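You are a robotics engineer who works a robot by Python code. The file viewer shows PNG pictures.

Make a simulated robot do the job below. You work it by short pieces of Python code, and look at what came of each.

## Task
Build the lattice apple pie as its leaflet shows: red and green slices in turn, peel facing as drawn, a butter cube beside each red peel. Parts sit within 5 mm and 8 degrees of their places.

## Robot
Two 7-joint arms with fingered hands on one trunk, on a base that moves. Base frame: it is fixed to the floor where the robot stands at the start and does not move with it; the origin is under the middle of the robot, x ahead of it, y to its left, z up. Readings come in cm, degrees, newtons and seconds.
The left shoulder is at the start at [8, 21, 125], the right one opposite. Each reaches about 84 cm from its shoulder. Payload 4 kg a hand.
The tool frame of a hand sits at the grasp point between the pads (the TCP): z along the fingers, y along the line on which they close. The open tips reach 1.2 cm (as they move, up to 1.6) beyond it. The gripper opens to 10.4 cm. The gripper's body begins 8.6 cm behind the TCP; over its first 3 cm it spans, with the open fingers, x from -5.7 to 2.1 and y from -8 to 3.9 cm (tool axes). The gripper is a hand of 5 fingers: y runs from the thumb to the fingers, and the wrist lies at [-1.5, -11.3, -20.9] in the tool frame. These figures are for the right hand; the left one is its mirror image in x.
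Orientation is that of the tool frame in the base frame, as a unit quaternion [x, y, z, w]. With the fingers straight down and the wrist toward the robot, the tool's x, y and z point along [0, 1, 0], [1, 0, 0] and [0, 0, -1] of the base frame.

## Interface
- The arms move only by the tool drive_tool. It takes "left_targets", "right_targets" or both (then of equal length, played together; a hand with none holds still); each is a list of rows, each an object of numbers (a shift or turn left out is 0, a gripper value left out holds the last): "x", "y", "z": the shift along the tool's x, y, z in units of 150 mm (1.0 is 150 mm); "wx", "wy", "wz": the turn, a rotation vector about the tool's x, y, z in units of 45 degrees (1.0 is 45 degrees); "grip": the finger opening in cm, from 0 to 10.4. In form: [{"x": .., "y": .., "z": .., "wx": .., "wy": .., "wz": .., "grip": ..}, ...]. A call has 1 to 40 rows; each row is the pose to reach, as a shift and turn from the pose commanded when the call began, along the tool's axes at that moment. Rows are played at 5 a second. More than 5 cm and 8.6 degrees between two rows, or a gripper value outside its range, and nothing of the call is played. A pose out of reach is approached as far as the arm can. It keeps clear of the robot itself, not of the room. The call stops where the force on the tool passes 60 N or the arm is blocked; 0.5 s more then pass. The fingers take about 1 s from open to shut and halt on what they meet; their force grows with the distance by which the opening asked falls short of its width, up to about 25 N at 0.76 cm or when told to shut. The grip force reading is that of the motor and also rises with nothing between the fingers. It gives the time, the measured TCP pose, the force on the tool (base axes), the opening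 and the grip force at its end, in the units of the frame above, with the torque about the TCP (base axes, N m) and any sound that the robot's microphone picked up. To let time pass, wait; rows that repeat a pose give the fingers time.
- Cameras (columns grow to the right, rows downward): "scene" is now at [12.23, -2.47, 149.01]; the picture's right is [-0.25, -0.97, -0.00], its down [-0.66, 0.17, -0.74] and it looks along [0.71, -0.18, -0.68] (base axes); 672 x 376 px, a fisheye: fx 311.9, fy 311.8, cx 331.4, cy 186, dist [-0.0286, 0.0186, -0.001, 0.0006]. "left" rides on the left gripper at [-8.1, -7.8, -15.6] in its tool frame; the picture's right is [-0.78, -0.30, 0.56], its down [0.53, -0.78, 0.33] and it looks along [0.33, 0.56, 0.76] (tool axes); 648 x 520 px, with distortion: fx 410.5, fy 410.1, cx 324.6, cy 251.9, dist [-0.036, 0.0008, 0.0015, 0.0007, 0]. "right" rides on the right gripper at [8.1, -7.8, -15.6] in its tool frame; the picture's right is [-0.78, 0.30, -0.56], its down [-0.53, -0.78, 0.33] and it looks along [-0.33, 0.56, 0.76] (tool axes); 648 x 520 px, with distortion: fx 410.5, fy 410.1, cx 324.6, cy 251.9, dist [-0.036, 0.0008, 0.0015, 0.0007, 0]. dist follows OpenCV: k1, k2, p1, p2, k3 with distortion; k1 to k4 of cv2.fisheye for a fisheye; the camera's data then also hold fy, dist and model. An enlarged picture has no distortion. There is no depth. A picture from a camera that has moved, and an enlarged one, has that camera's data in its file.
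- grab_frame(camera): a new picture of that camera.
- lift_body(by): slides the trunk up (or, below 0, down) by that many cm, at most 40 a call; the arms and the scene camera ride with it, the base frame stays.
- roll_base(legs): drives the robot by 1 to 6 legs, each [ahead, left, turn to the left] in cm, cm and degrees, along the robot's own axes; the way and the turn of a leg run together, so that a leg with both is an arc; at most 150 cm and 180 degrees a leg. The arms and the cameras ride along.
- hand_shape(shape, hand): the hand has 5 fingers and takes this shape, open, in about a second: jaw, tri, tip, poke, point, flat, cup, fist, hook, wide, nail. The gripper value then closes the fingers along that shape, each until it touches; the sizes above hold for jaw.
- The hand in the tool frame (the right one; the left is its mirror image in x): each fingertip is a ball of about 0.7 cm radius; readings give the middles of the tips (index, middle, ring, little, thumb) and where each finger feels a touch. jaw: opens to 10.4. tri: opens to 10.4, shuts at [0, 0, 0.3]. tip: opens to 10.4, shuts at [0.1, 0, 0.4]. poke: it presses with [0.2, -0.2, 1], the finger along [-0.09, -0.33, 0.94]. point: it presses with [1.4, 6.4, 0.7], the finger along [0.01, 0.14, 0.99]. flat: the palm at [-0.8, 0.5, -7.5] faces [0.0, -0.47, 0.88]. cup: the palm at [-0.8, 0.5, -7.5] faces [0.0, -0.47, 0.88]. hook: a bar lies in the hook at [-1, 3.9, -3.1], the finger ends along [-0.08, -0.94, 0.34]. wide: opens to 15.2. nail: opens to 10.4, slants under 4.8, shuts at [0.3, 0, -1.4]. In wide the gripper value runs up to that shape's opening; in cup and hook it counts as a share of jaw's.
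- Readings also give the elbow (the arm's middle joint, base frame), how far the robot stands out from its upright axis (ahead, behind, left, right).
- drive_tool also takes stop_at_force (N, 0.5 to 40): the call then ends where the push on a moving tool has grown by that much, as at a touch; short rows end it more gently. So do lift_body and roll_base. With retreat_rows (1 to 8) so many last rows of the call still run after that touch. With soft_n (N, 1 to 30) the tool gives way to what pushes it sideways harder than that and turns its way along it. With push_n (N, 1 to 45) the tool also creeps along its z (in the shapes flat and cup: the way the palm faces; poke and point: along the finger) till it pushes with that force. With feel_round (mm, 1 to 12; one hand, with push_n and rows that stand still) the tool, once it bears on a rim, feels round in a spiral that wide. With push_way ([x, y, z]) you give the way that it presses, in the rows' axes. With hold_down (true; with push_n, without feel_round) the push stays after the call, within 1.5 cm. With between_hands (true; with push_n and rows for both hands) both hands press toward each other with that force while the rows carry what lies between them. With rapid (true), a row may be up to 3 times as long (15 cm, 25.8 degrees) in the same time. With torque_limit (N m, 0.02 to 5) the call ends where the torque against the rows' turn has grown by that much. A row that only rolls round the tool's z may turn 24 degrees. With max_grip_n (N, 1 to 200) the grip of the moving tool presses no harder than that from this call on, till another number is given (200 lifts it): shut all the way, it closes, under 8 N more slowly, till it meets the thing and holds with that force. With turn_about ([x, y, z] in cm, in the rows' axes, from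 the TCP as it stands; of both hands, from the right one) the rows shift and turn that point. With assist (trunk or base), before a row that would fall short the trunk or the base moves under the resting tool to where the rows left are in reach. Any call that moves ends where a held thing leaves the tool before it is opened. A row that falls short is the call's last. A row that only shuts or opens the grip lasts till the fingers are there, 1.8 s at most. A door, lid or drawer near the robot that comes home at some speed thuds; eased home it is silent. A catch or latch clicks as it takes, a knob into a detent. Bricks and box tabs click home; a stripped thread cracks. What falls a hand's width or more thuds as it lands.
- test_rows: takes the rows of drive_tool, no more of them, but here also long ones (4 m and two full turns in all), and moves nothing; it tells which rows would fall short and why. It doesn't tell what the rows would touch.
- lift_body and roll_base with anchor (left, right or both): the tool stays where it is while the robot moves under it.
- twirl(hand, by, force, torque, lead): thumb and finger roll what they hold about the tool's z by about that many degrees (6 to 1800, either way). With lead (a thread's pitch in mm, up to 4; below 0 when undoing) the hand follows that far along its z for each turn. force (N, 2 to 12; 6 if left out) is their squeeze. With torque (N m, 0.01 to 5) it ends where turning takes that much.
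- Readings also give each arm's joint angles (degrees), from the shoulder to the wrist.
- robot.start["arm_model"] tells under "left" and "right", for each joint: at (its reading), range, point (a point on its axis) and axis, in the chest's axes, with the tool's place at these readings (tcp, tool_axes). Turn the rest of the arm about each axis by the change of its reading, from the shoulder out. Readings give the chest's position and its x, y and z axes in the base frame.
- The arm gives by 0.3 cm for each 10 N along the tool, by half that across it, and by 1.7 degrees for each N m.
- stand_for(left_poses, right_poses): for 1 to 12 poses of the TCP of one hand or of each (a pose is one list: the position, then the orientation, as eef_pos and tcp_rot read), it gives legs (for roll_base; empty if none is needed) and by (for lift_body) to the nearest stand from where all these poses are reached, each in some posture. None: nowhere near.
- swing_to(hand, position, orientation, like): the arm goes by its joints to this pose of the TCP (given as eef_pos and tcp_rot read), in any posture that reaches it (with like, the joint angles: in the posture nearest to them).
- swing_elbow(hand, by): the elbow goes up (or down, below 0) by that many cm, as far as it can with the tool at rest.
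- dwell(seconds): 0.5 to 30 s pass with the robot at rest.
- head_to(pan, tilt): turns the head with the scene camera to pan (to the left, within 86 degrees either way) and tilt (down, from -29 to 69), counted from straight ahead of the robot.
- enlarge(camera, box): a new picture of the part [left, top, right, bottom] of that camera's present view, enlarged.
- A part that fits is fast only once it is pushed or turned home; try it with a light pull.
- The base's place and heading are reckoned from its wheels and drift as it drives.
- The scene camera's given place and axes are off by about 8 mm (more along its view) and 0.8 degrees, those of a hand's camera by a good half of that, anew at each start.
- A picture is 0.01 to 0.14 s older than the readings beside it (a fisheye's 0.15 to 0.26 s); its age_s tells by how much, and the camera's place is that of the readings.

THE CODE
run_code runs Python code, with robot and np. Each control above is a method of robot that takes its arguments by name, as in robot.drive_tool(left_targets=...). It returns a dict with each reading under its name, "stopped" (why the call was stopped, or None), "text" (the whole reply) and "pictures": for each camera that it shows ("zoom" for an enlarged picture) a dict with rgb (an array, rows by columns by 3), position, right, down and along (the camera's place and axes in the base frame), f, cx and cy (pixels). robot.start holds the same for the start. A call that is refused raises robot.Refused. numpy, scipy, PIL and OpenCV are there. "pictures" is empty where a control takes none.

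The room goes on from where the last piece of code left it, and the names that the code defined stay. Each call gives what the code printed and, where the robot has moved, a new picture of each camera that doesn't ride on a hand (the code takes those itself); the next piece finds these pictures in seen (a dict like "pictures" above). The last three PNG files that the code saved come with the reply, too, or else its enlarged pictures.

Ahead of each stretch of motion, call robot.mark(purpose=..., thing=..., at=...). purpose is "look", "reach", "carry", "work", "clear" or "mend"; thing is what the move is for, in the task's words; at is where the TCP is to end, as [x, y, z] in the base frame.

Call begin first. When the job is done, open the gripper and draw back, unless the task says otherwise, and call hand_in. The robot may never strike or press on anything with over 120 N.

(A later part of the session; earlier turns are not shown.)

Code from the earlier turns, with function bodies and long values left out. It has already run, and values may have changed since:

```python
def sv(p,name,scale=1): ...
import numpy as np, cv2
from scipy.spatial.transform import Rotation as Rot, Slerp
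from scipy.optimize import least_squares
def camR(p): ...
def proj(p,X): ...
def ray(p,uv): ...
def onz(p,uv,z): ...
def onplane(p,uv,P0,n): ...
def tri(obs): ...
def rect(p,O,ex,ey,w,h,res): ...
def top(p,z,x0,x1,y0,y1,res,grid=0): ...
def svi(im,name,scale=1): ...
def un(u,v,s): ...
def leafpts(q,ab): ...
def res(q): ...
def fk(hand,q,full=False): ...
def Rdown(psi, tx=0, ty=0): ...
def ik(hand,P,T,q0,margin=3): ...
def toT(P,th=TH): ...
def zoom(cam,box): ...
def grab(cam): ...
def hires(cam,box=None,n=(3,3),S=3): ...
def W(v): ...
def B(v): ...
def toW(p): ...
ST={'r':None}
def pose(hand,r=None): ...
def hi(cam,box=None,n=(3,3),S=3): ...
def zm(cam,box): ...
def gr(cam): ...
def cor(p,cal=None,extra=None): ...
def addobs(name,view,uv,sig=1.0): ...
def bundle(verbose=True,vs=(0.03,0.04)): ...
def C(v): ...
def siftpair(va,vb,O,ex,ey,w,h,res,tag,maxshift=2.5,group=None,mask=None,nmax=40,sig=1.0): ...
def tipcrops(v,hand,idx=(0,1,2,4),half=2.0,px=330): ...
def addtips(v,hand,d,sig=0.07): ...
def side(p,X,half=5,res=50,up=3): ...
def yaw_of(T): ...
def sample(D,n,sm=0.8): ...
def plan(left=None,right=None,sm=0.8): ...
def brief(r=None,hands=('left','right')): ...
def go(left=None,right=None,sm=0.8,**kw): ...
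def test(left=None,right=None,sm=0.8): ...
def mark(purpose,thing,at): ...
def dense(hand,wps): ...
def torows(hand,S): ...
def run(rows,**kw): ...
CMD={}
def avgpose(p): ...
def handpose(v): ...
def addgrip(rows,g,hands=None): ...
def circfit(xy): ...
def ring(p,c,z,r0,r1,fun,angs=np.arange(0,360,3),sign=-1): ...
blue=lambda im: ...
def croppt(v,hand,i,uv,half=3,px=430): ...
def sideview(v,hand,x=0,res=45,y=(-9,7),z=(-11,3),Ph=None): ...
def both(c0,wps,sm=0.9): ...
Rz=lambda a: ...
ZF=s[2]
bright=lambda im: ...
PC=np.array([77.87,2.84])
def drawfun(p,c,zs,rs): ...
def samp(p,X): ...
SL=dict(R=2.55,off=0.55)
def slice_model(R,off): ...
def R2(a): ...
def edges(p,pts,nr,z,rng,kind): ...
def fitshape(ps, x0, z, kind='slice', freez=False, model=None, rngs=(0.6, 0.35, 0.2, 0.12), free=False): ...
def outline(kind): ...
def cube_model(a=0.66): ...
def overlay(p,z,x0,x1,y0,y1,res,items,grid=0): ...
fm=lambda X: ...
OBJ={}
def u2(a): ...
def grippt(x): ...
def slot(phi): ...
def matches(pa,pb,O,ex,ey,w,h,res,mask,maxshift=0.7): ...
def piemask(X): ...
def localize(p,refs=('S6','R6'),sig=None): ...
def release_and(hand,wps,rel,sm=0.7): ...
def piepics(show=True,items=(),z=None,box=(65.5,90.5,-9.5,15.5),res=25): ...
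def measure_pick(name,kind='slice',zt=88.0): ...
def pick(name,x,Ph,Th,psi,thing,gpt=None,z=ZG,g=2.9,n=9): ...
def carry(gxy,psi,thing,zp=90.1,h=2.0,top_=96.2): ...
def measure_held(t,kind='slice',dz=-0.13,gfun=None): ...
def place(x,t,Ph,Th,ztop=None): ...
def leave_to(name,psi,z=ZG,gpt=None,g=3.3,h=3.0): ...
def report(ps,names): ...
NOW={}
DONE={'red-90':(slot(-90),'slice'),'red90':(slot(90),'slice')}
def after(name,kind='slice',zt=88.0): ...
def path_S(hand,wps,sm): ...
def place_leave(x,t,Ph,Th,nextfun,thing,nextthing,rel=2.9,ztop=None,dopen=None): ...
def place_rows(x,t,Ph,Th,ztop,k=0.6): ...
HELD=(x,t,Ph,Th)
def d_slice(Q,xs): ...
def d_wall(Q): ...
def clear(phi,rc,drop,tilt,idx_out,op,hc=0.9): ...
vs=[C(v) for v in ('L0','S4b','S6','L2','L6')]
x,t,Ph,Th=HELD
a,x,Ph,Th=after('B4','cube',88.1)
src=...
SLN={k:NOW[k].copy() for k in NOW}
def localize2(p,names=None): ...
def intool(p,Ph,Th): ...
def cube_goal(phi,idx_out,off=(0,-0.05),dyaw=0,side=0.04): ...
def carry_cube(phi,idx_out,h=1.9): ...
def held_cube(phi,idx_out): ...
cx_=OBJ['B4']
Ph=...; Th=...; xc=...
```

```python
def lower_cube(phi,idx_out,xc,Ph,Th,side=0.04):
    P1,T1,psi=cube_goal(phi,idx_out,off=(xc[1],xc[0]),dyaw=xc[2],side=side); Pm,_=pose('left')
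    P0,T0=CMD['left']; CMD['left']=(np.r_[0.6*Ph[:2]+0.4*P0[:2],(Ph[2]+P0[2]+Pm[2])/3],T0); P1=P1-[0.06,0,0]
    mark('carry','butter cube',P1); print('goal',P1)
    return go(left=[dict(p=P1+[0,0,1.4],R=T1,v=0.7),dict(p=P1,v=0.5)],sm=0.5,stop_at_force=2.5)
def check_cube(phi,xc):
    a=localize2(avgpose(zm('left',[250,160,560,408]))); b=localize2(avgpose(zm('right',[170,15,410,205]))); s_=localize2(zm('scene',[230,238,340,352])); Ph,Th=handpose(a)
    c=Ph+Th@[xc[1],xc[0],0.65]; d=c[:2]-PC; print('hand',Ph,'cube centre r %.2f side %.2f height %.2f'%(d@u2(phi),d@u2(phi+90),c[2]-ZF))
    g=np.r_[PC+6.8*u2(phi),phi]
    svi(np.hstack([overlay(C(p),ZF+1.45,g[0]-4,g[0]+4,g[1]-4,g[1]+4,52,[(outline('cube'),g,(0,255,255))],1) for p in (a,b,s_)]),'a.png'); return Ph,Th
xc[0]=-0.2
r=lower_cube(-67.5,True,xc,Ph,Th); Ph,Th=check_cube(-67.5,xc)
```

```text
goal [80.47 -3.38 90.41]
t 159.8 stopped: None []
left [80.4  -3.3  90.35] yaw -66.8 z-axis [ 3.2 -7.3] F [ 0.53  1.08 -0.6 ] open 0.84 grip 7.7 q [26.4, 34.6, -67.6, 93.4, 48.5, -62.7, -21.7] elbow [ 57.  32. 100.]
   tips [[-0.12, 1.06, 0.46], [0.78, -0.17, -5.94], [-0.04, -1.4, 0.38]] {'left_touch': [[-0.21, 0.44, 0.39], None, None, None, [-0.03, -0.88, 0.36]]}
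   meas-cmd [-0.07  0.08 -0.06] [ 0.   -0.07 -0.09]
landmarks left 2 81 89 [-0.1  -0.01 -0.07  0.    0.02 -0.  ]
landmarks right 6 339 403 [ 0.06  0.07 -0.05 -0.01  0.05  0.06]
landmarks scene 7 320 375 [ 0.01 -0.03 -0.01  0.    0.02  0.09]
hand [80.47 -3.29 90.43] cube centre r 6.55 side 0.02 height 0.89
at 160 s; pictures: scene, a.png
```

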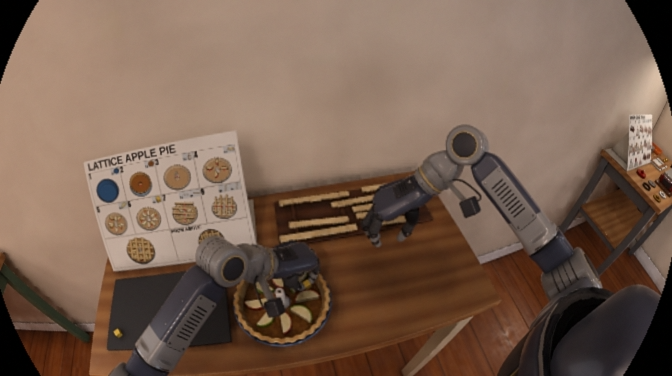

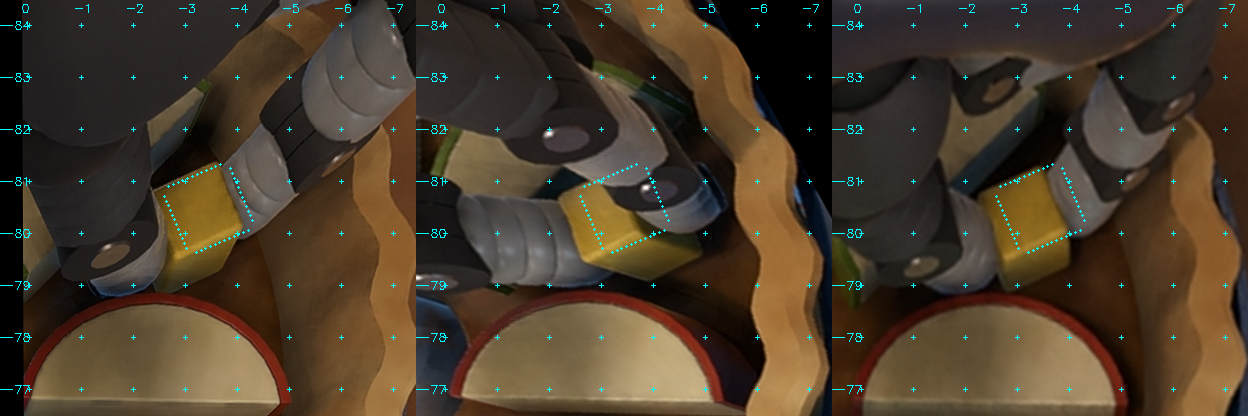

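```python
def release_cube(d,nextfun,nextthing,rel=1.6):
    P0,T0=CMD['left']; P=P0+np.asarray(d); S=[(P,T0,None)] if np.linalg.norm(d)>0.03 else []
    rows=torows('left',S+[(P,T0,None)]); rows[-1]['grip']=rel
    mark('carry','butter cube',P); r=run({'left_targets':rows})
    wp2,gp=nextfun(); rows=plan(left=wp2,sm=0.7); tr=robot.test_rows(**rows)['text']
    if not tr.startswith('every'): print(tr); return None
    mark('reach' if nextthing else 'clear',nextthing or 'butter cube',gp); return run(rows)
def report(ps,names):
    for n,(t_,kind) in names.items():
        x_,info=fitshape([C(p) for p in ps],NOW.get(n,t_),ZF+(1.2 if kind=='slice' else 1.38),kind,model=cube_model() if kind=='cube' else None,rngs=(0.35,0.25,0.15,0.1)); NOW[n]=x_[:3]
        print('  ',n,'error',x_[:3]-t_,info)
def piepics(show=True,items=(),z=None,box=(65.5,90.5,-9.5,15.5),res=25):
    b=localize2(avgpose(zm('right',[170,15,410,205]))); s_=localize2(zm('scene',[230,248,336,352]))
    if show: svi(np.hstack([overlay(C(p),z or ZF+1.3,*box,res,items) for p in (b,s_)]),'b.png')
    return b,s_
OBJ['B1']=np.array([75.3,43.68,34.3]); OBJ['B2']=np.array([79.03,29.42,7.0]); OBJ['B3']=np.array([79.97,25.3,30.5])
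DONE['b-67']=(np.r_[PC+6.8*u2(-67.5),-67.5],'cube')
r=release_cube(np.r_[0.1*u2(-67.5),-0.05],lambda:leave_to('B1',-55.7,gpt=OBJ['B1'][:2],g=2.6),'butter cube')
a,x,Ph,Th=after('B1','cube',88.17)
```

```text
t 161.1 stopped: None []
left [80.62 -3.42 90.45] yaw -66.8 z-axis [ 3.2 -7.3] F [-0.84  2.03 -0.6 ] open 1.53 grip 0.1 q [26.1, 34.8, -67.4, 93.2, 48.6, -62.7, -21.6] elbow [ 58.  32. 100.]
   tips [[-0.01, 1.43, 0.43], [0.88, -0.4, -5.5], [-0.01, -1.55, 0.31]] {'left_touch': [[0.0, 2.37, 0.06], None, None, None, None]}
   meas-cmd [0.11 0.06 0.09] [ 0.   -0.07 -0.09]
t 165.6 stopped: None []
left [75.42 43.82 90.99] yaw -55.7 z-axis [ 0.4 -0.3] F [-0.33  1.05  0.3 ] open 2.57 grip 0.2 q [83.8, 42.2, -54.3, 81.6, 72.1, -98.1, -74.3] elbow [ 44.  42. 102.]
   tips [[-0.03, 1.96, 0.35], [0.87, -0.41, -4.66], [-0.06, -2.05, 0.33]] {}
   meas-cmd [ 0.12  0.14 -0.14] [-0.29 -0.42  0.02]
B1 seen [75.29 43.54 34.23 88.17] (48, 48) map [75.3  43.68 34.3 ] hand [75.36 43.77 91.07] cmd [75.3  43.68 91.13] yaw -55.7
landmarks right 8 459 536 [ 0.09 -0.03 -0.01 -0.05  0.    0.09]
landmarks scene 8 509 560 [-0.01 -0.01  0.07  0.02  0.02  0.07]
   red-90 error [-0.03 -0.01 -1.16] (141, 180)
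   red90 error [-0.1  -0.01 -0.39] (150, 180)
   red0 error [0.07 0.07 0.45] (134, 180)
   red180 error [ 0.05 -0.01 -0.31] (172, 180)
   green135 error [ 0.04 -0.24 -0.45] (170, 180)
   green45 error [0.16 0.02 0.33] (142, 180)
   green-45 error [ 0.16 -0.16 -1.01] (124, 180)
   green-135 error [-0.02  0.01 -1.19] (143, 180)
   b-67 error [ 0.03  0.15 -0.6 ] (60, 96)
at 166 s; pictures: scene, a.png, b.png
```

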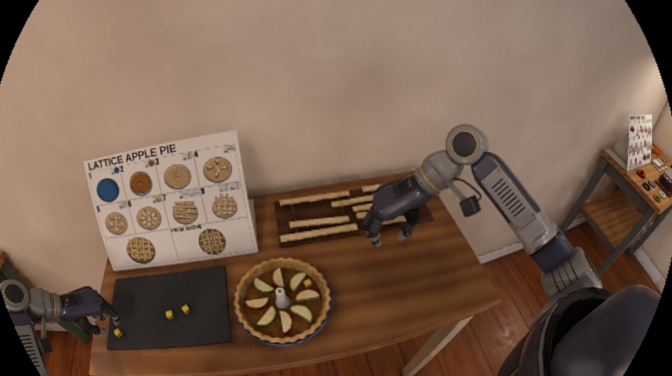

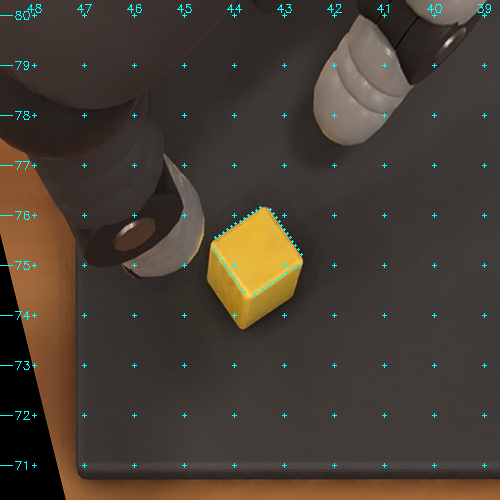

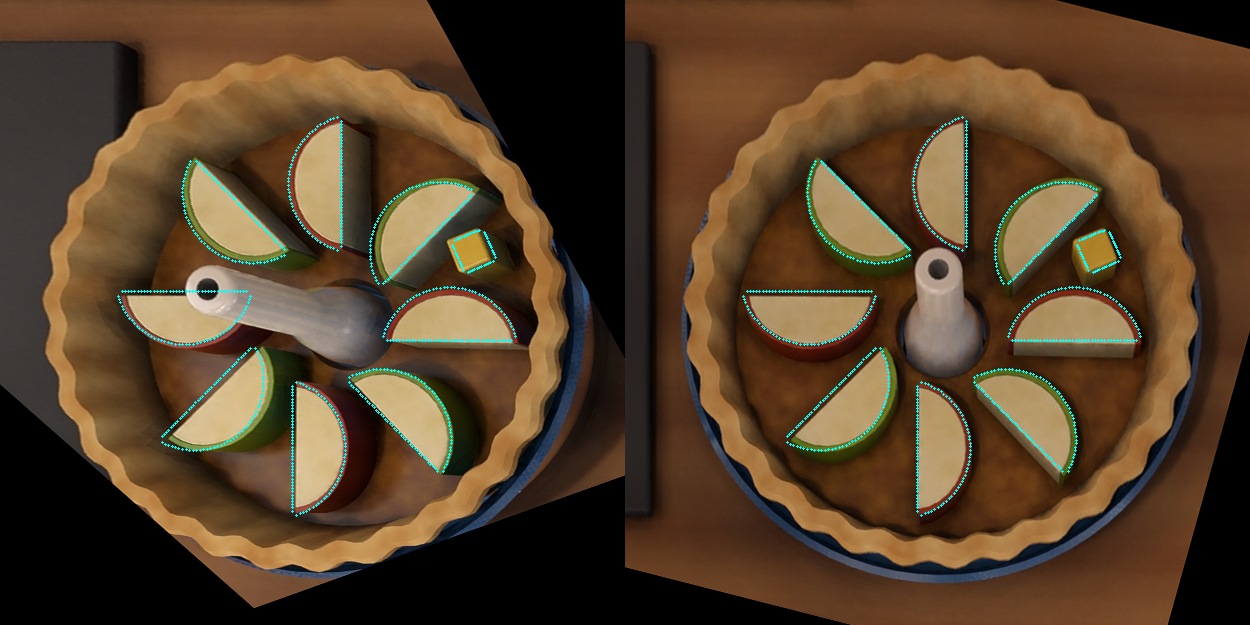

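```python
if pick('B1',x,Ph,Th,-55.7,'butter cube',gpt=x[:2]+0.1*u2(-55.7)-[0.05,0],g=2.6,n=8):
    if carry_cube(112.5,False): xc,Ph,Th=held_cube(112.5,False)
```

```text
t 167.6 stopped: None []
left [75.29 43.31 88.11] yaw -55.7 z-axis [ 0.5 -0.4] F [ 1.5 -2.3  4.2] open 0.97 grip 0.1 q [84.9, 39.4, -56.8, 79.8, 70.3, -94.9, -77.4] elbow [ 43.  42. 101.]
   tips [[-0.01, 1.41, 0.47], [0.87, -0.41, -4.66], [0.03, -1.44, 0.34]] {'left_touch': [[-0.31, 1.48, 1.22], None, None, None, [0.01, -0.75, 0.3]]}
   meas-cmd [-0.03 -0.12 -0.02] [-0.39 -0.47  0.02]
CHECK PICK
at 168 s; pictures: scene
```

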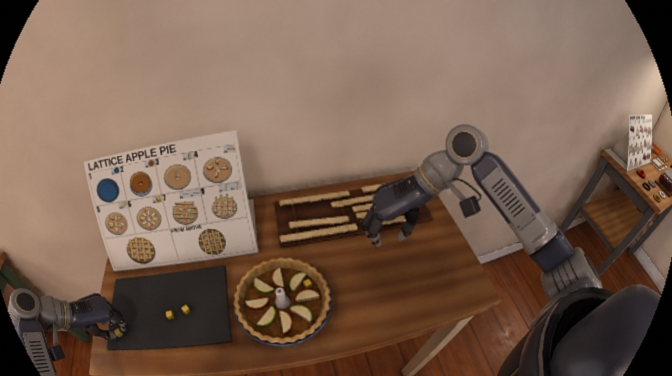

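```python
P0,T0=CMD['left']; rows=torows('left',[(P0+[0,0,0.2],T0,None)]*2); rows[-1]['grip']=0.0
r=run({'left_targets':rows},max_grip_n=8); t_=r.get('left_touch') or [None]*5
if r['left_gripper_force']>4 and t_[0] and t_[4] and t_[0][2]<0.85 and t_[4][2]<0.8:
    if carry_cube(112.5,False): xc,Ph,Th=held_cube(112.5,False)
```

```text
t 169.2 stopped: None []
left [75.36 43.36 88.28] yaw -55.7 z-axis [ 0.4 -0.3] F [-0.16  0.91  0.2 ] open 0.76 grip 8.3 q [84.9, 39.4, -56.8, 80.1, 70.1, -95.1, -77.1] elbow [ 43.  42. 101.]
   tips [[-0.11, 1.1, 0.49], [0.85, -0.28, -5.76], [-0.08, -1.36, 0.32]] {'left_touch': [[-0.11, 0.54, 0.42], None, None, None, [-0.03, -0.77, 0.23]]}
   meas-cmd [ 0.05 -0.06 -0.05] [-0.29 -0.42  0.02]
t 173.5 stopped: None []
left [75.16  8.7  92.3 ] yaw -67.5 z-axis [-2.9  7.2] F [ 0.17 -0.15  0.1 ] open 0.83 grip 8.2 q [43.1, 35.1, -70.9, 108.2, 48.8, -88.7, -22.6] elbow [ 54.  36. 100.]
   tips [[-0.11, 1.1, 0.49], [0.93, -0.21, -5.9], [-0.1, -1.35, 0.3]] {'left_touch': [[-0.17, 0.56, 0.43], None, None, None, [-0.12, -0.78, 0.36]]}
   meas-cmd [-0.09 -0.15  0.02] [-0.15 -0.18 -0.01]
landmarks left 5 197 218 [-0.04  0.07  0.    0.01  0.01  0.02]
landmarks right 8 462 542 [ 0.14 -0.07  0.06 -0.07  0.01  0.06]
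landmarks scene 7 375 433 [ 0.01 -0.02  0.05  0.01  0.01  0.05]
cube in tool (along y, along x, yaw) [-0.11  0.04  1.8   0.04] (33, 48) hand [75.16  8.77 92.29] cmd [75.26  8.85 92.28]
at 173 s; pictures: scene, a.png, b.png
```

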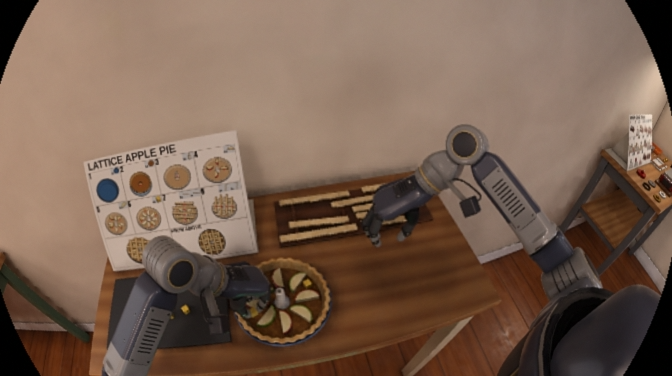

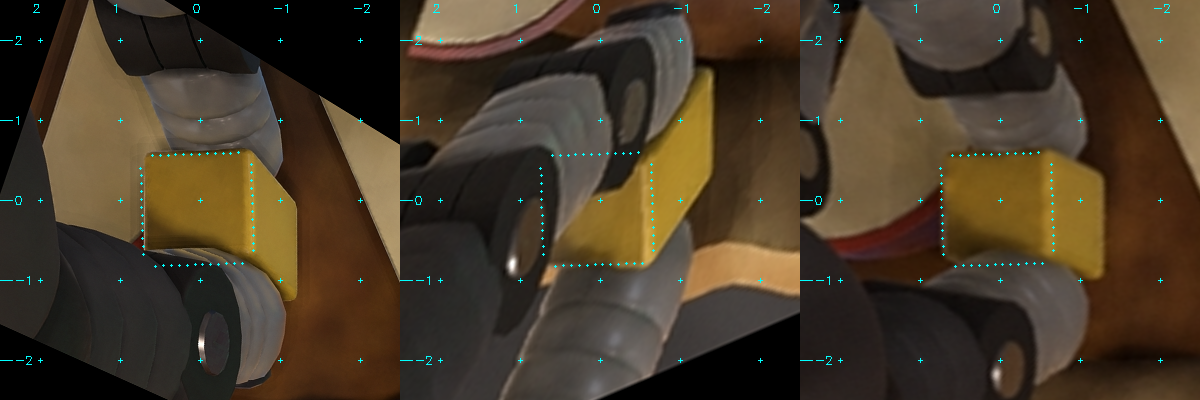

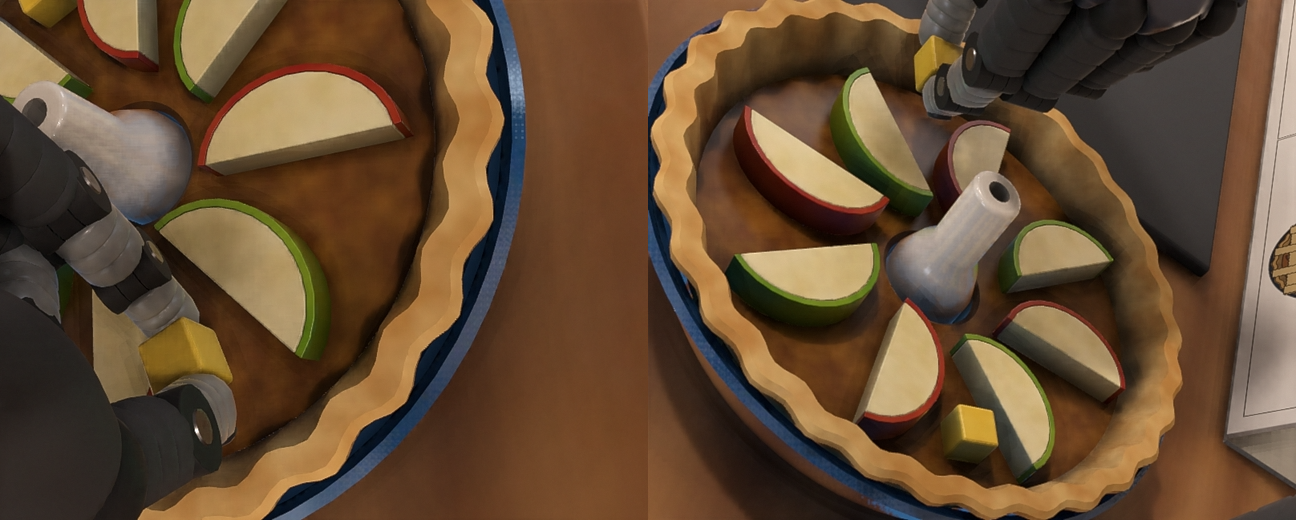

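```python
CZ=0.8
def cube_goal(phi,idx_out,off=(0,-0.1),dyaw=0,side=0.04):
    psi=phi if idx_out else (phi+180+180)%360-180; T=Rdown(psi-dyaw,-8 if idx_out else 8)
    c=np.r_[PC+6.70*u2(phi)+side*u2(phi+90),ZF+0.88]
    return c-T@[off[0],off[1],CZ],T,psi
def check_cube(phi,xc):
    a=localize2(avgpose(zm('left',[250,160,560,408]))); b=localize2(avgpose(zm('right',[170,15,410,205]))); s_=localize2(zm('scene',[230,238,340,352])); Ph,Th=handpose(a)
    c=Ph+Th@[xc[1],xc[0],CZ]; d=c[:2]-PC; print('hand',Ph,'cube centre r %.2f side %.2f height %.2f'%(d@u2(phi),d@u2(phi+90),c[2]-ZF))
    g=np.r_[PC+6.8*u2(phi),phi]
    svi(np.hstack([overlay(C(p),ZF+1.55,g[0]-4,g[0]+4,g[1]-4,g[1]+4,52,[(outline('cube'),g,(0,255,255))],1) for p in (a,b,s_)]),'a.png'); return Ph,Th
xc[:3]=[-0.08,0.08,1.2]
r=lower_cube(112.5,False,xc,Ph,Th,side=0.1); Ph,Th=check_cube(112.5,xc)
```

```text
goal [75.15  8.79 90.52]
t 175.0 stopped: None []
left [75.11  8.87 90.55] yaw -68.6 z-axis [-2.7  7.4] F [-0.21 -1.06  0.5 ] open 0.68 grip 8.0 q [44.6, 33.0, -72.8, 106.4, 47.4, -86.8, -25.8] elbow [ 54.  36. 100.]
   tips [[-0.11, 1.1, 0.49], [0.93, -0.21, -5.9], [0.0, -1.28, 0.34]] {'left_touch': [[-0.09, 0.55, 0.38], None, None, None, [-0.15, -0.84, 0.29]]}
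   meas-cmd [-0.03  0.08  0.03] [-0.03 -0.17  0.04]
landmarks left 4 158 174 [-0.05  0.06  0.02  0.01  0.   -0.  ]
landmarks right 8 426 520 [ 0.14 -0.06  0.06 -0.07  0.01  0.08]
landmarks scene 8 365 428 [ 0.01 -0.03  0.04  0.01  0.01  0.05]
hand [75.11  8.8  90.54] cube centre r 6.75 side 0.18 height 0.90
at 175 s; pictures: scene, a.png
```

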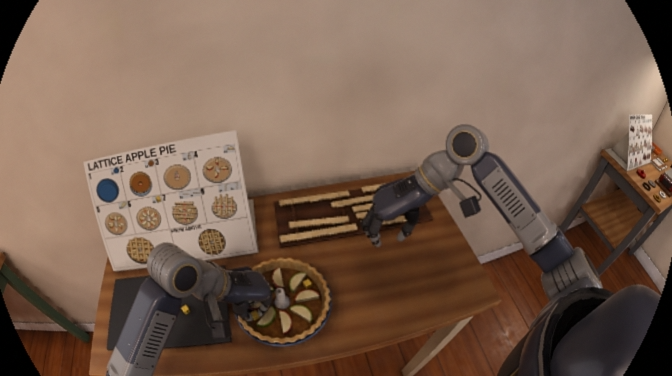

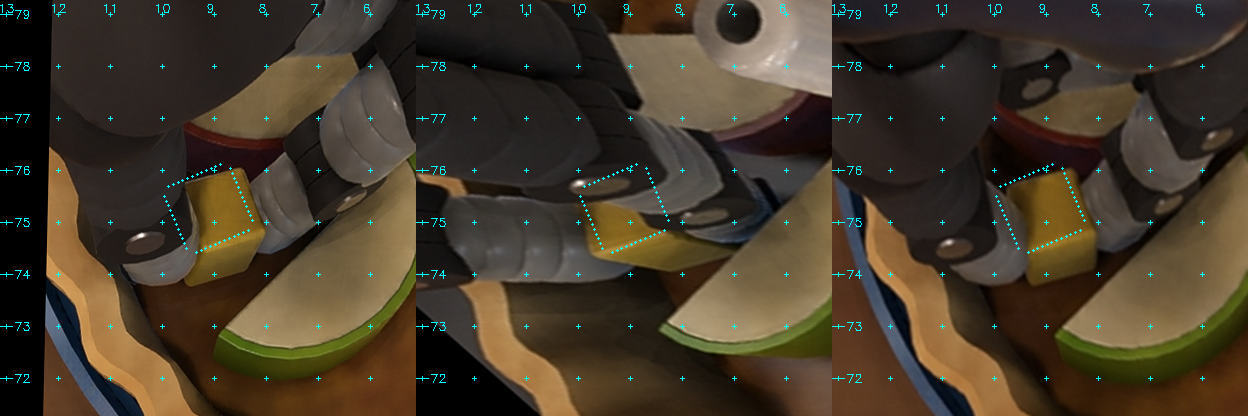

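```python
DONE['b112']=(np.r_[PC+6.8*u2(112.5),112.5],'cube')
r=release_cube([0.1,-0.03,-0.06],lambda:leave_to('B3',30.5,gpt=OBJ['B3'][:2],g=2.6,z=88.25),'butter cube',rel=1.55)
a,x,Ph,Th=after('B3','cube',88.17)
```

```text
t 176.2 stopped: None []
left [75.26  8.62 90.3 ] yaw -68.6 z-axis [-2.7  7.4] F [ 0.41 -1.24  0.5 ] open 1.42 grip 0.1 q [44.5, 33.0, -72.8, 106.2, 47.4, -86.6, -25.9] elbow [53. 36. 99.]
   tips [[-0.08, 1.44, 0.45], [0.93, -0.21, -5.9], [0.02, -1.55, 0.33]] {'left_touch': [None, None, None, None, [-0.38, -2.46, 0.5]]}
   meas-cmd [ 0.01 -0.14 -0.16] [-0.03 -0.17  0.04]
t 180.4 stopped: None []
left [80.05 25.21 91.14] yaw 30.5 z-axis [ 0.1 -0. ] F [-0.06  0.41  0.3 ] open 2.5 grip 0.0 q [56.0, 13.6, -67.5, 114.7, -12.5, -92.3, 41.4] elbow [46. 30. 96.]
   tips [[0.02, 2.07, 0.38], [0.77, -0.37, -4.7], [-0.06, -2.12, 0.29]] {}
   meas-cmd [ 0.08 -0.09 -0.11] [-0.04 -0.11  0.03]
B3 seen [79.87 25.29 29.77 88.17] (43, 48) map [79.97 25.3  30.5 ] hand [80.01 25.24 91.13] cmd [79.97 25.3  91.25] yaw 30.6
landmarks right 8 461 537 [ 0.13 -0.08  0.08 -0.05  0.01  0.06]
landmarks scene 8 503 560 [-0.01 -0.02  0.08  0.02  0.01  0.06]
   red-90 error [-0.04 -0.   -1.33] (138, 180)
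   red90 error [-0.1  -0.01 -0.44] (152, 180)
   red0 error [0.08 0.07 0.41] (133, 180)
   red180 error [ 0.05 -0.   -0.41] (173, 180)
   green135 error [ 0.05 -0.25 -0.46] (171, 180)
   green45 error [0.16 0.02 0.3 ] (149, 180)
   green-45 error [ 0.16 -0.16 -1.2 ] (121, 180)
   green-135 error [-0.02  0.02 -1.41] (149, 180)
   b-67 error [ 0.02  0.15 -0.64] (59, 96)
   b112 error [-0.17 -0.33 -3.65] (60, 96)
at 180 s; pictures: scene, a.png, b.png
```

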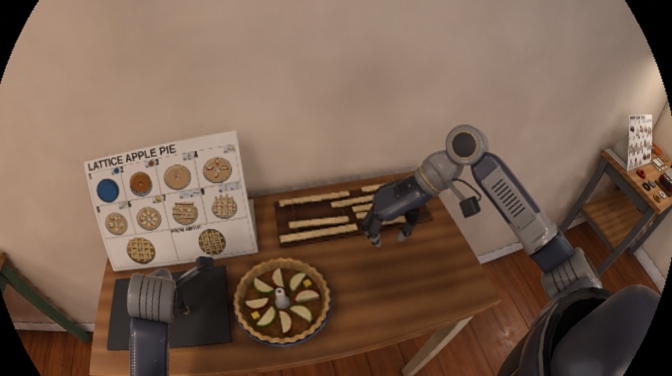

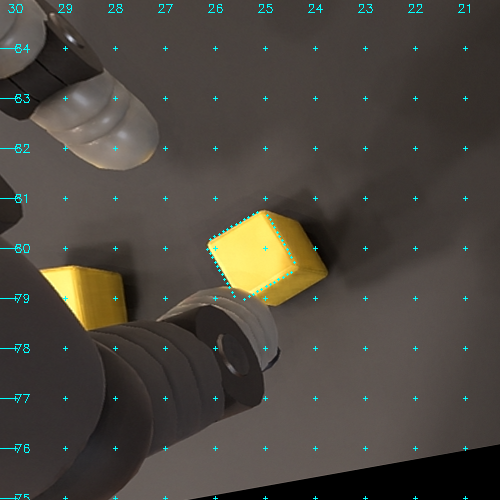

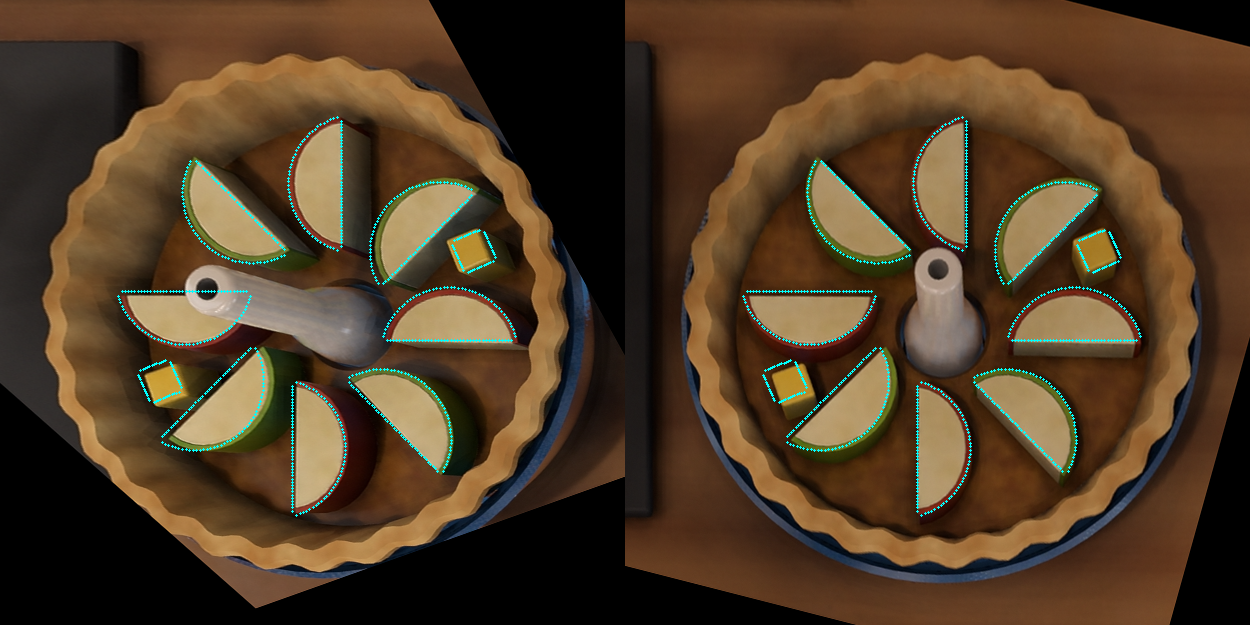

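```python
def held_cube(phi,idx_out):
    a=localize2(avgpose(zm('left',[250,160,560,408]))); b=localize2(avgpose(zm('right',[170,15,410,205]))); s_=localize2(zm('scene',[230,238,340,352])); Ph,Th=handpose(a)
    az=avgpose(zm('left',[290,290,410,386])); az['extra']=a['extra']; ps=[intool(C(p),Ph,Th) for p in (az,b,s_)]; zt=0.69-CZ
    xc,info=fitshape(ps[0],[-0.1,0,0],zt,'cube',model=cube_model(),rngs=(0.3,0.15,0.1)); print('cube in tool (along y, along x, yaw)',xc,info,'hand',Ph,'cmd',CMD['left'][0])
    svi(np.hstack([overlay(p,zt,-2.5,2.5,-2.5,2.5,80,[(outline('cube'),xc,(0,255,255))],1) for p in ps]),'a.png')
    return xc,Ph,Th
CZ=0.72
if pick('B3',x,Ph,Th,30.3,'butter cube',gpt=x[:2]+0.06*u2(30.3),g=2.6,n=8,z=88.25):
    if carry_cube(22.5,True): xc,Ph,Th=held_cube(22.5,True)
```

```text
t 183.2 stopped: None []
left [80.16 25.3  88.13] yaw 30.4 z-axis [ 0.1 -0. ] F [ 0.04 -0.63  0.4 ] open 1.11 grip 7.3 q [60.3, 6.7, -68.6, 111.6, -16.8, -84.8, 37.8] elbow [43. 26. 95.]
   tips [[-0.11, 1.14, 0.4], [0.76, -0.4, -5.28], [-0.04, -1.29, 0.24]] {'left_touch': [[-0.1, 0.66, 0.41], None, None, None, [-0.03, -0.69, 0.3]]}
   meas-cmd [ 0.21 -0.04 -0.12] [-0.04 -0.11  0.07]
PICK OK
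t 185.7 stopped: None []
left [83.91  5.54 92.42] yaw 22.7 z-axis [7.5 3.1] F [-0.75  0.23  0.  ] open 1.01 grip 8.5 q [8.3, 34.5, -65.1, 97.1, -13.4, -102.1, 74.3] elbow [ 59.  27. 100.]
   tips [[-0.11, 1.14, 0.4], [0.89, -0.19, -5.9], [-0.04, -1.29, 0.24]] {'left_touch': [[-0.12, 0.71, 0.38], None, None, None, [-0.14, -0.67, 0.34]]}
   meas-cmd [-0.06  0.1   0.05] [ 0.03 -0.11  0.16]
landmarks left 2 80 82 [-0.01 -0.08  0.08 -0.01  0.    0.01]
landmarks right 8 441 527 [ 0.12 -0.08  0.09 -0.07 -0.    0.05]
landmarks scene 4 184 199 [ 0.02 -0.05 -0.06 -0.02 -0.01  0.02]
cube in tool (along y, along x, yaw) [-0.11  0.04 -2.14 -0.03] (28, 48) hand [84.    5.59 92.4 ] cmd [83.96  5.44 92.37]
at 186 s; pictures: scene, a.png
```

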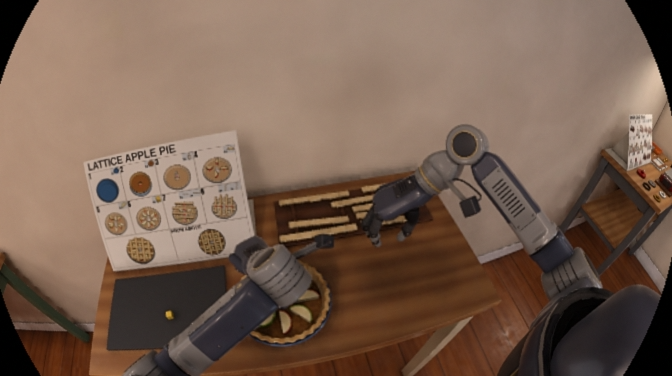

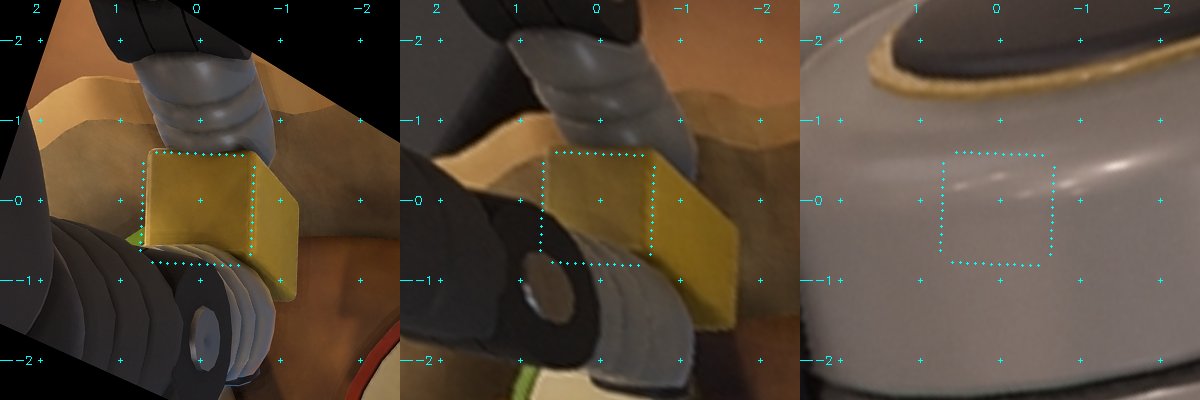

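```python
xc[:3]=[-0.08,0.02,-1.5]
r=lower_cube(22.5,True,xc,Ph+[-0.06,0,0],Th,side=0.03); Ph,Th=check_cube(22.5,xc)
```

```text
goal [83.98  5.4  90.47]
t 187.4 stopped: None []
left [84.06  5.43 90.3 ] yaw 24.0 z-axis [7.3 3.4] F [ 0.02 -0.32  0.1 ] open 1.01 grip 8.0 q [7.6, 32.8, -65.5, 94.0, -15.0, -99.9, 76.7] elbow [59. 27. 99.]
   tips [[-0.11, 1.14, 0.4], [0.89, -0.19, -5.9], [-0.04, -1.29, 0.24]] {'left_touch': [[-0.05, 0.63, 0.4], None, None, None, [-0.14, -0.74, 0.28]]}
   meas-cmd [ 0.08  0.03 -0.17] [ 0.14  0.03 -0.03]
landmarks left 2 76 90 [ 0.    0.   -0.08  0.02  0.    0.01]
landmarks right 8 411 521 [ 0.1  -0.05  0.07 -0.07 -0.01  0.09]
landmarks scene 2 98 110 [ 0.02 -0.05 -0.03 -0.02 -0.    0.01]
hand [83.98  5.37 90.41] cube centre r 6.63 side 0.02 height 0.83
at 188 s; pictures: scene, a.png
```

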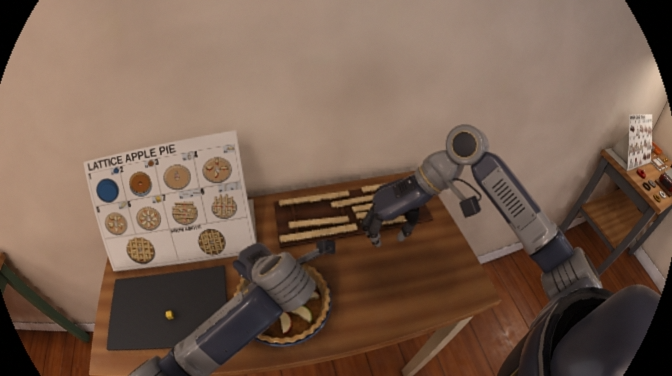

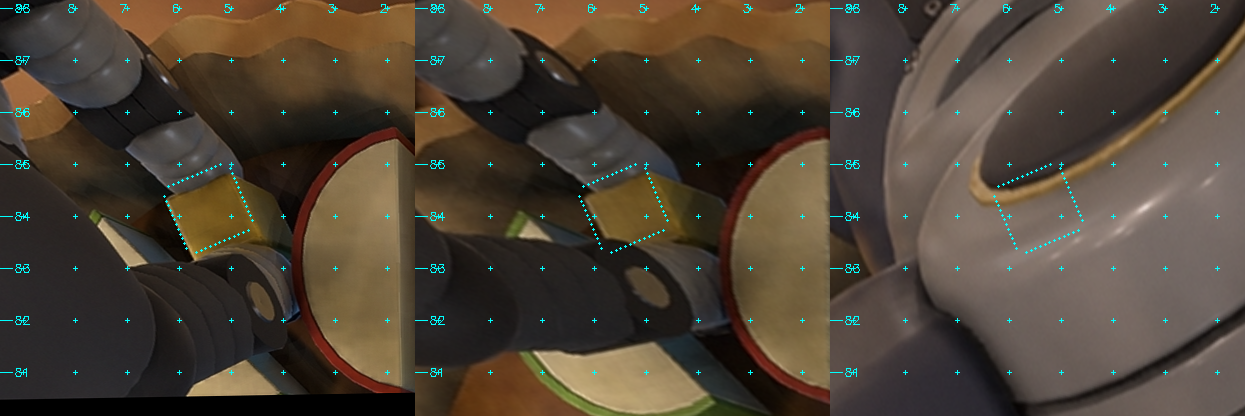

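```python
DONE['b22']=(np.r_[PC+6.8*u2(22.5),22.5],'cube')
r=release_cube(np.r_[0.1*u2(22.5),0.03],lambda:leave_to('B2',7.0,gpt=OBJ['B2'][:2],g=2.6,z=88.27),'butter cube',rel=1.6)
a,x,Ph,Th=after('B2','cube',88.17)
```

```text
t 188.8 stopped: None []
left [84.14  5.45 90.47] yaw 24.0 z-axis [7.3 3.2] F [ 0.33  0.25 -0.1 ] open 1.48 grip 0.2 q [7.8, 33.0, -65.3, 94.2, -14.9, -100.0, 76.4] elbow [59. 27. 99.]
   tips [[-0.14, 1.39, 0.38], [0.85, -0.45, -5.38], [-0.12, -1.62, 0.28]] {}
   meas-cmd [ 0.07  0.01 -0.03] [-0.01 -0.04 -0.04]
t 191.5 stopped: None []
left [78.95 29.39 91.13] yaw 7.1 z-axis [ 0.6 -0.2] F [-0.51  0.98  0.6 ] open 2.4 grip 0.0 q [76.5, 7.8, -64.7, 117.3, 8.7, -82.9, -0.3] elbow [43. 27. 95.]
   tips [[-0.09, 1.92, 0.39], [0.99, -0.39, -4.82], [-0.01, -2.07, 0.31]] {}
   meas-cmd [-0.08 -0.03 -0.14] [-0.19 -0.55  0.13]
B2 seen [78.93 29.5   5.69 88.17] (45, 48) map [79.03 29.42  7.  ] hand [78.94 29.39 91.17] cmd [79.03 29.42 91.27] yaw 7.1
landmarks right 8 429 537 [ 0.1  -0.06  0.07 -0.05  0.    0.07]
landmarks scene 8 468 560 [ 0.01 -0.02  0.05  0.02  0.02  0.07]
   red-90 error [-0.03 -0.01 -1.24] (142, 180)
   red90 error [-0.1  -0.01 -0.47] (153, 180)
   red0 error [ 0.11 -0.01  0.93] (132, 180)
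   red180 error [ 0.05 -0.   -0.33] (172, 180)
   green135 error [ 0.04 -0.24 -0.53] (168, 180)
   green45 error [ 0.17  0.03 -0.02] (158, 180)
   green-45 error [ 0.17 -0.15 -0.77] (137, 180)
   green-135 error [-0.02  0.01 -1.34] (150, 180)
   b-67 error [ 0.03  0.16 -0.59] (60, 96)
   b112 error [-0.18 -0.33 -3.51] (56, 96)
   b22 error [-0.06 -0.04  0.92] (59, 96)
at 191 s; pictures: scene, a.png, b.png
```

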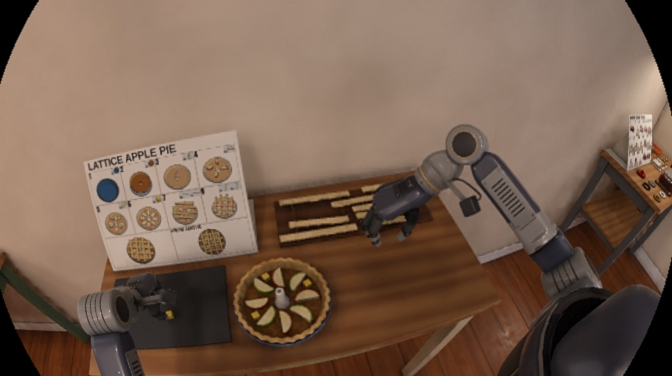

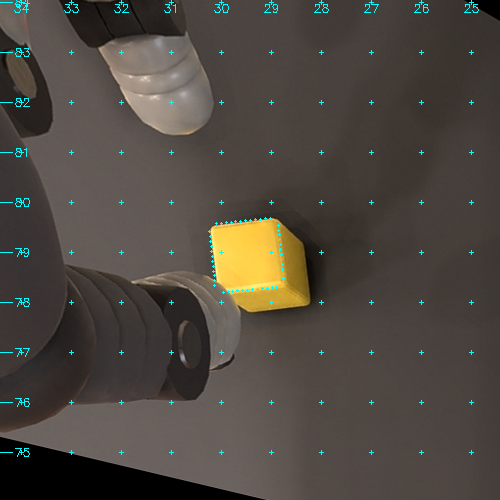

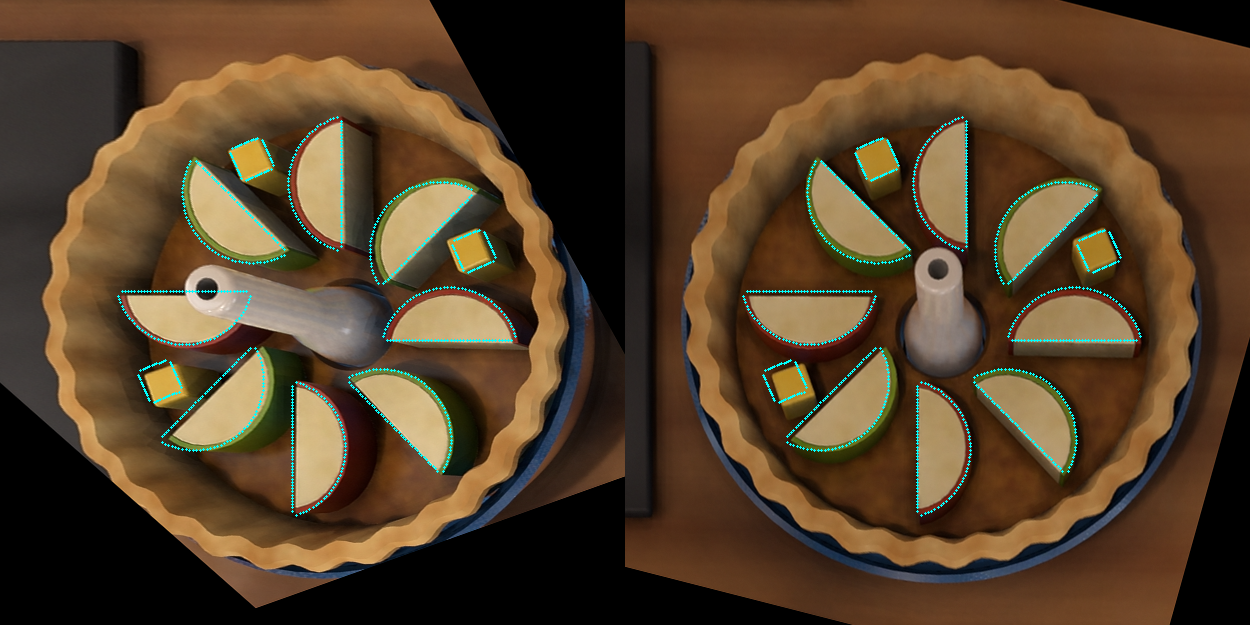

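```python
SLN={k:NOW[k].copy() for k in NOW if k[0]!='b'}
if pick('B2',x,Ph,Th,6.7,'butter cube',gpt=x[:2]+0.02*u2(6.7),g=2.6,n=8,z=88.27):
    if carry_cube(-157.5,False): xc,Ph,Th=held_cube(-157.5,False)
```

```text
t 194.2 stopped: None []
left [79.06 29.45 88.27] yaw 6.8 z-axis [ 0.4 -0.2] F [0.  0.  0.8] open 1.03 grip 7.4 q [79.2, 0.7, -63.5, 113.8, 6.0, -77.1, -7.7] elbow [42. 23. 95.]
   tips [[-0.09, 0.98, 0.46], [0.79, -0.37, -5.27], [-0.03, -1.45, 0.25]] {'left_touch': [[-0.11, 0.47, 0.43], None, None, None, [0.05, -0.87, 0.36]]}
   meas-cmd [ 0.07 -0.06  0.  ] [-0.23 -0.4   0.11]
PICK OK
t 198.3 stopped: None []
left [72.01  0.41 92.38] yaw 22.4 z-axis [-7.  -3.1] F [ 0.   0.  -0.5] open 0.85 grip 8.0 q [-60.3, 19.1, 11.9, 105.7, -33.8, -110.1, 55.6] elbow [47. 16. 96.]
   tips [[-0.09, 0.98, 0.46], [0.84, -0.38, -5.91], [-0.1, -1.32, 0.38]] {'left_touch': [[-0.1, 0.6, 0.44], None, None, None, [-0.09, -0.72, 0.34]]}
   meas-cmd [0.21 0.09 0.04] [-0.01 -0.41 -0.07]
landmarks left 6 197 238 [-0.09 -0.02 -0.03  0.03  0.03  0.07]
landmarks right 8 344 414 [ 0.08 -0.04  0.02 -0.07  0.01  0.11]
landmarks scene 5 200 231 [ 0.   -0.    0.02  0.    0.    0.01]
cube in tool (along y, along x, yaw) [-0.13 -0.11  2.12 -0.03] (27, 48) hand [71.99  0.43 92.41] cmd [71.8   0.32 92.34]
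at 198 s; pictures: scene, a.png
```

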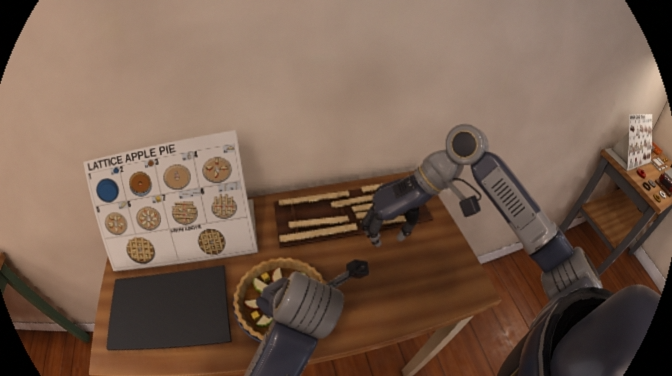

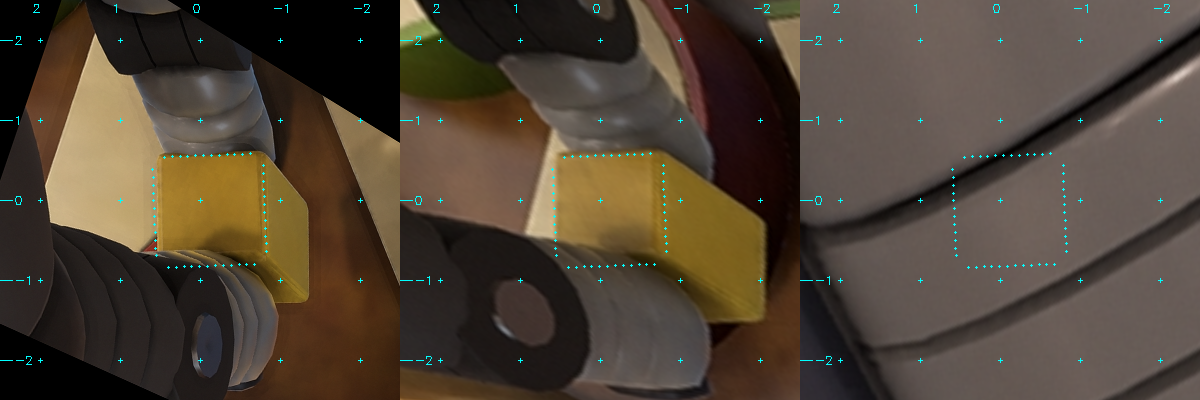

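```python
xc[:3]=[-0.1,-0.11,1.3]; CZ=0.8
r=lower_cube(-157.5,False,xc,Ph,Th,side=0.0); Ph,Th=check_cube(-157.5,xc)
```

```text
goal [71.78  0.45 90.52]
t 199.8 stopped: None []
left [71.7   0.29 90.45] yaw 21.3 z-axis [-7.2 -2.9] F [0.14 0.71 0.2 ] open 0.85 grip 7.8 q [-60.6, 16.5, 11.8, 104.7, -32.3, -107.0, 57.1] elbow [46. 17. 96.]
   tips [[-0.09, 0.98, 0.46], [0.84, -0.38, -5.91], [-0.1, -1.32, 0.38]] {'left_touch': [[-0.12, 0.62, 0.41], None, None, None, [-0.06, -0.77, 0.31]]}
   meas-cmd [-0.08 -0.17 -0.07] [ 0.   -0.23  0.09]
landmarks left 3 158 170 [-0.12 -0.21 -0.08 -0.03  0.03  0.04]
landmarks right 7 320 368 [ 0.07 -0.04  0.04 -0.07  0.    0.09]
landmarks scene 5 263 286 [-0.    0.01  0.04 -0.01  0.01  0.03]
hand [71.79  0.34 90.61] cube centre r 6.78 side 0.09 height 0.97
at 200 s; pictures: scene, a.png
```

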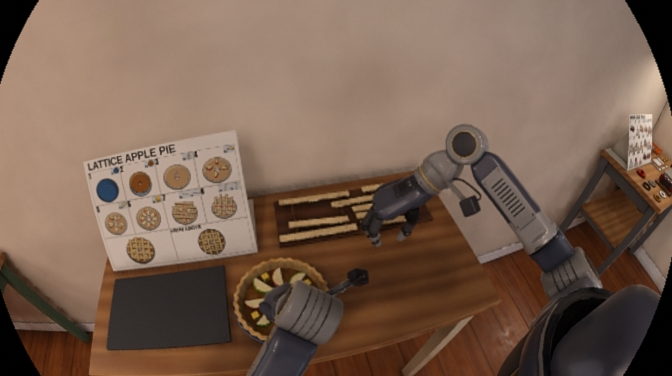

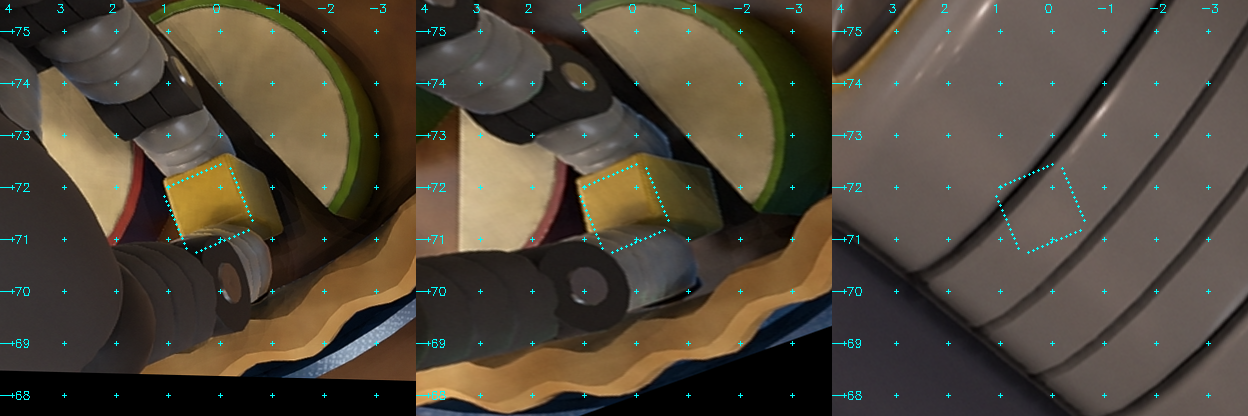

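```python
P0,T0=CMD['left']; Tf=Rdown(109.5,-8); cf=np.r_[NOW['b112'][:2],ZF+0.69]; Pf=cf-Tf@[0,-0.05,0.75]
print(Pf)
def fixpath(): 
    P0,T0=CMD['left']
    return [dict(d=[0,0,2.6],v=1.7),dict(p=np.r_[(P0[:2]+Pf[:2])/2+[-1,0.5],94.0],R=Rdown(68,0),g=1.95),dict(p=Pf+[0,0,3.0],R=Tf),dict(p=Pf+[0,0,2.0],v=1.2)],Pf
_=test(left=fixpath()[0]+[dict(p=Pf)],sm=0.7)
q=np.array(ST['r']['left_joint angles'],float); ch=W(ST['r']['chest position'])
for s in np.linspace(0,1,6)[1:]:
    q,e=ik('left',P0*(1-s)+s*Pf-ch,Rdown(21+s*88,8-16*s),q,1); print(q,round(e,3),(fk('left',q,True)[2][[3,5]]+ch).round(0).tolist())
```

```text
[75.11  8.74 90.3 ]
17 rows: every row is in reach
left fingertips at the last pose, as now bent (base frame): [[72.9, -19.7, 90.0], [71.8, -21.8, 96.1], [70.1, -22.0, 96.6], [68.9, -22.1, 97.1], [72.7, -22.0, 89.8]]
[ -61.41   19.3    12.59   99.91  -39.61 -112.01   70.43] 0.0 [[47.0, 16.0, 96.0], [64.0, -3.0, 112.0]]
[ -73.24   24.86   29.72   93.87  -52.33 -114.     79.49] 0.0 [[45.0, 12.0, 97.0], [66.0, -4.0, 112.0]]
[ -79.17   33.54   45.23   86.13  -65.99 -114.     88.31] 0.0 [[45.0, 8.0, 99.0], [69.0, -6.0, 111.0]]
[ -77.71   43.26   56.72   77.17  -78.14 -114.     99.01] 0.0 [[46.0, 3.0, 102.0], [73.0, -6.0, 110.0]]
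[ -71.94   53.56   68.3    67.43  -89.65 -114.    111.61] 0.0 [[49.0, 0.0, 107.0], [78.0, -5.0, 109.0]]
at 200 s; pictures: scene
```

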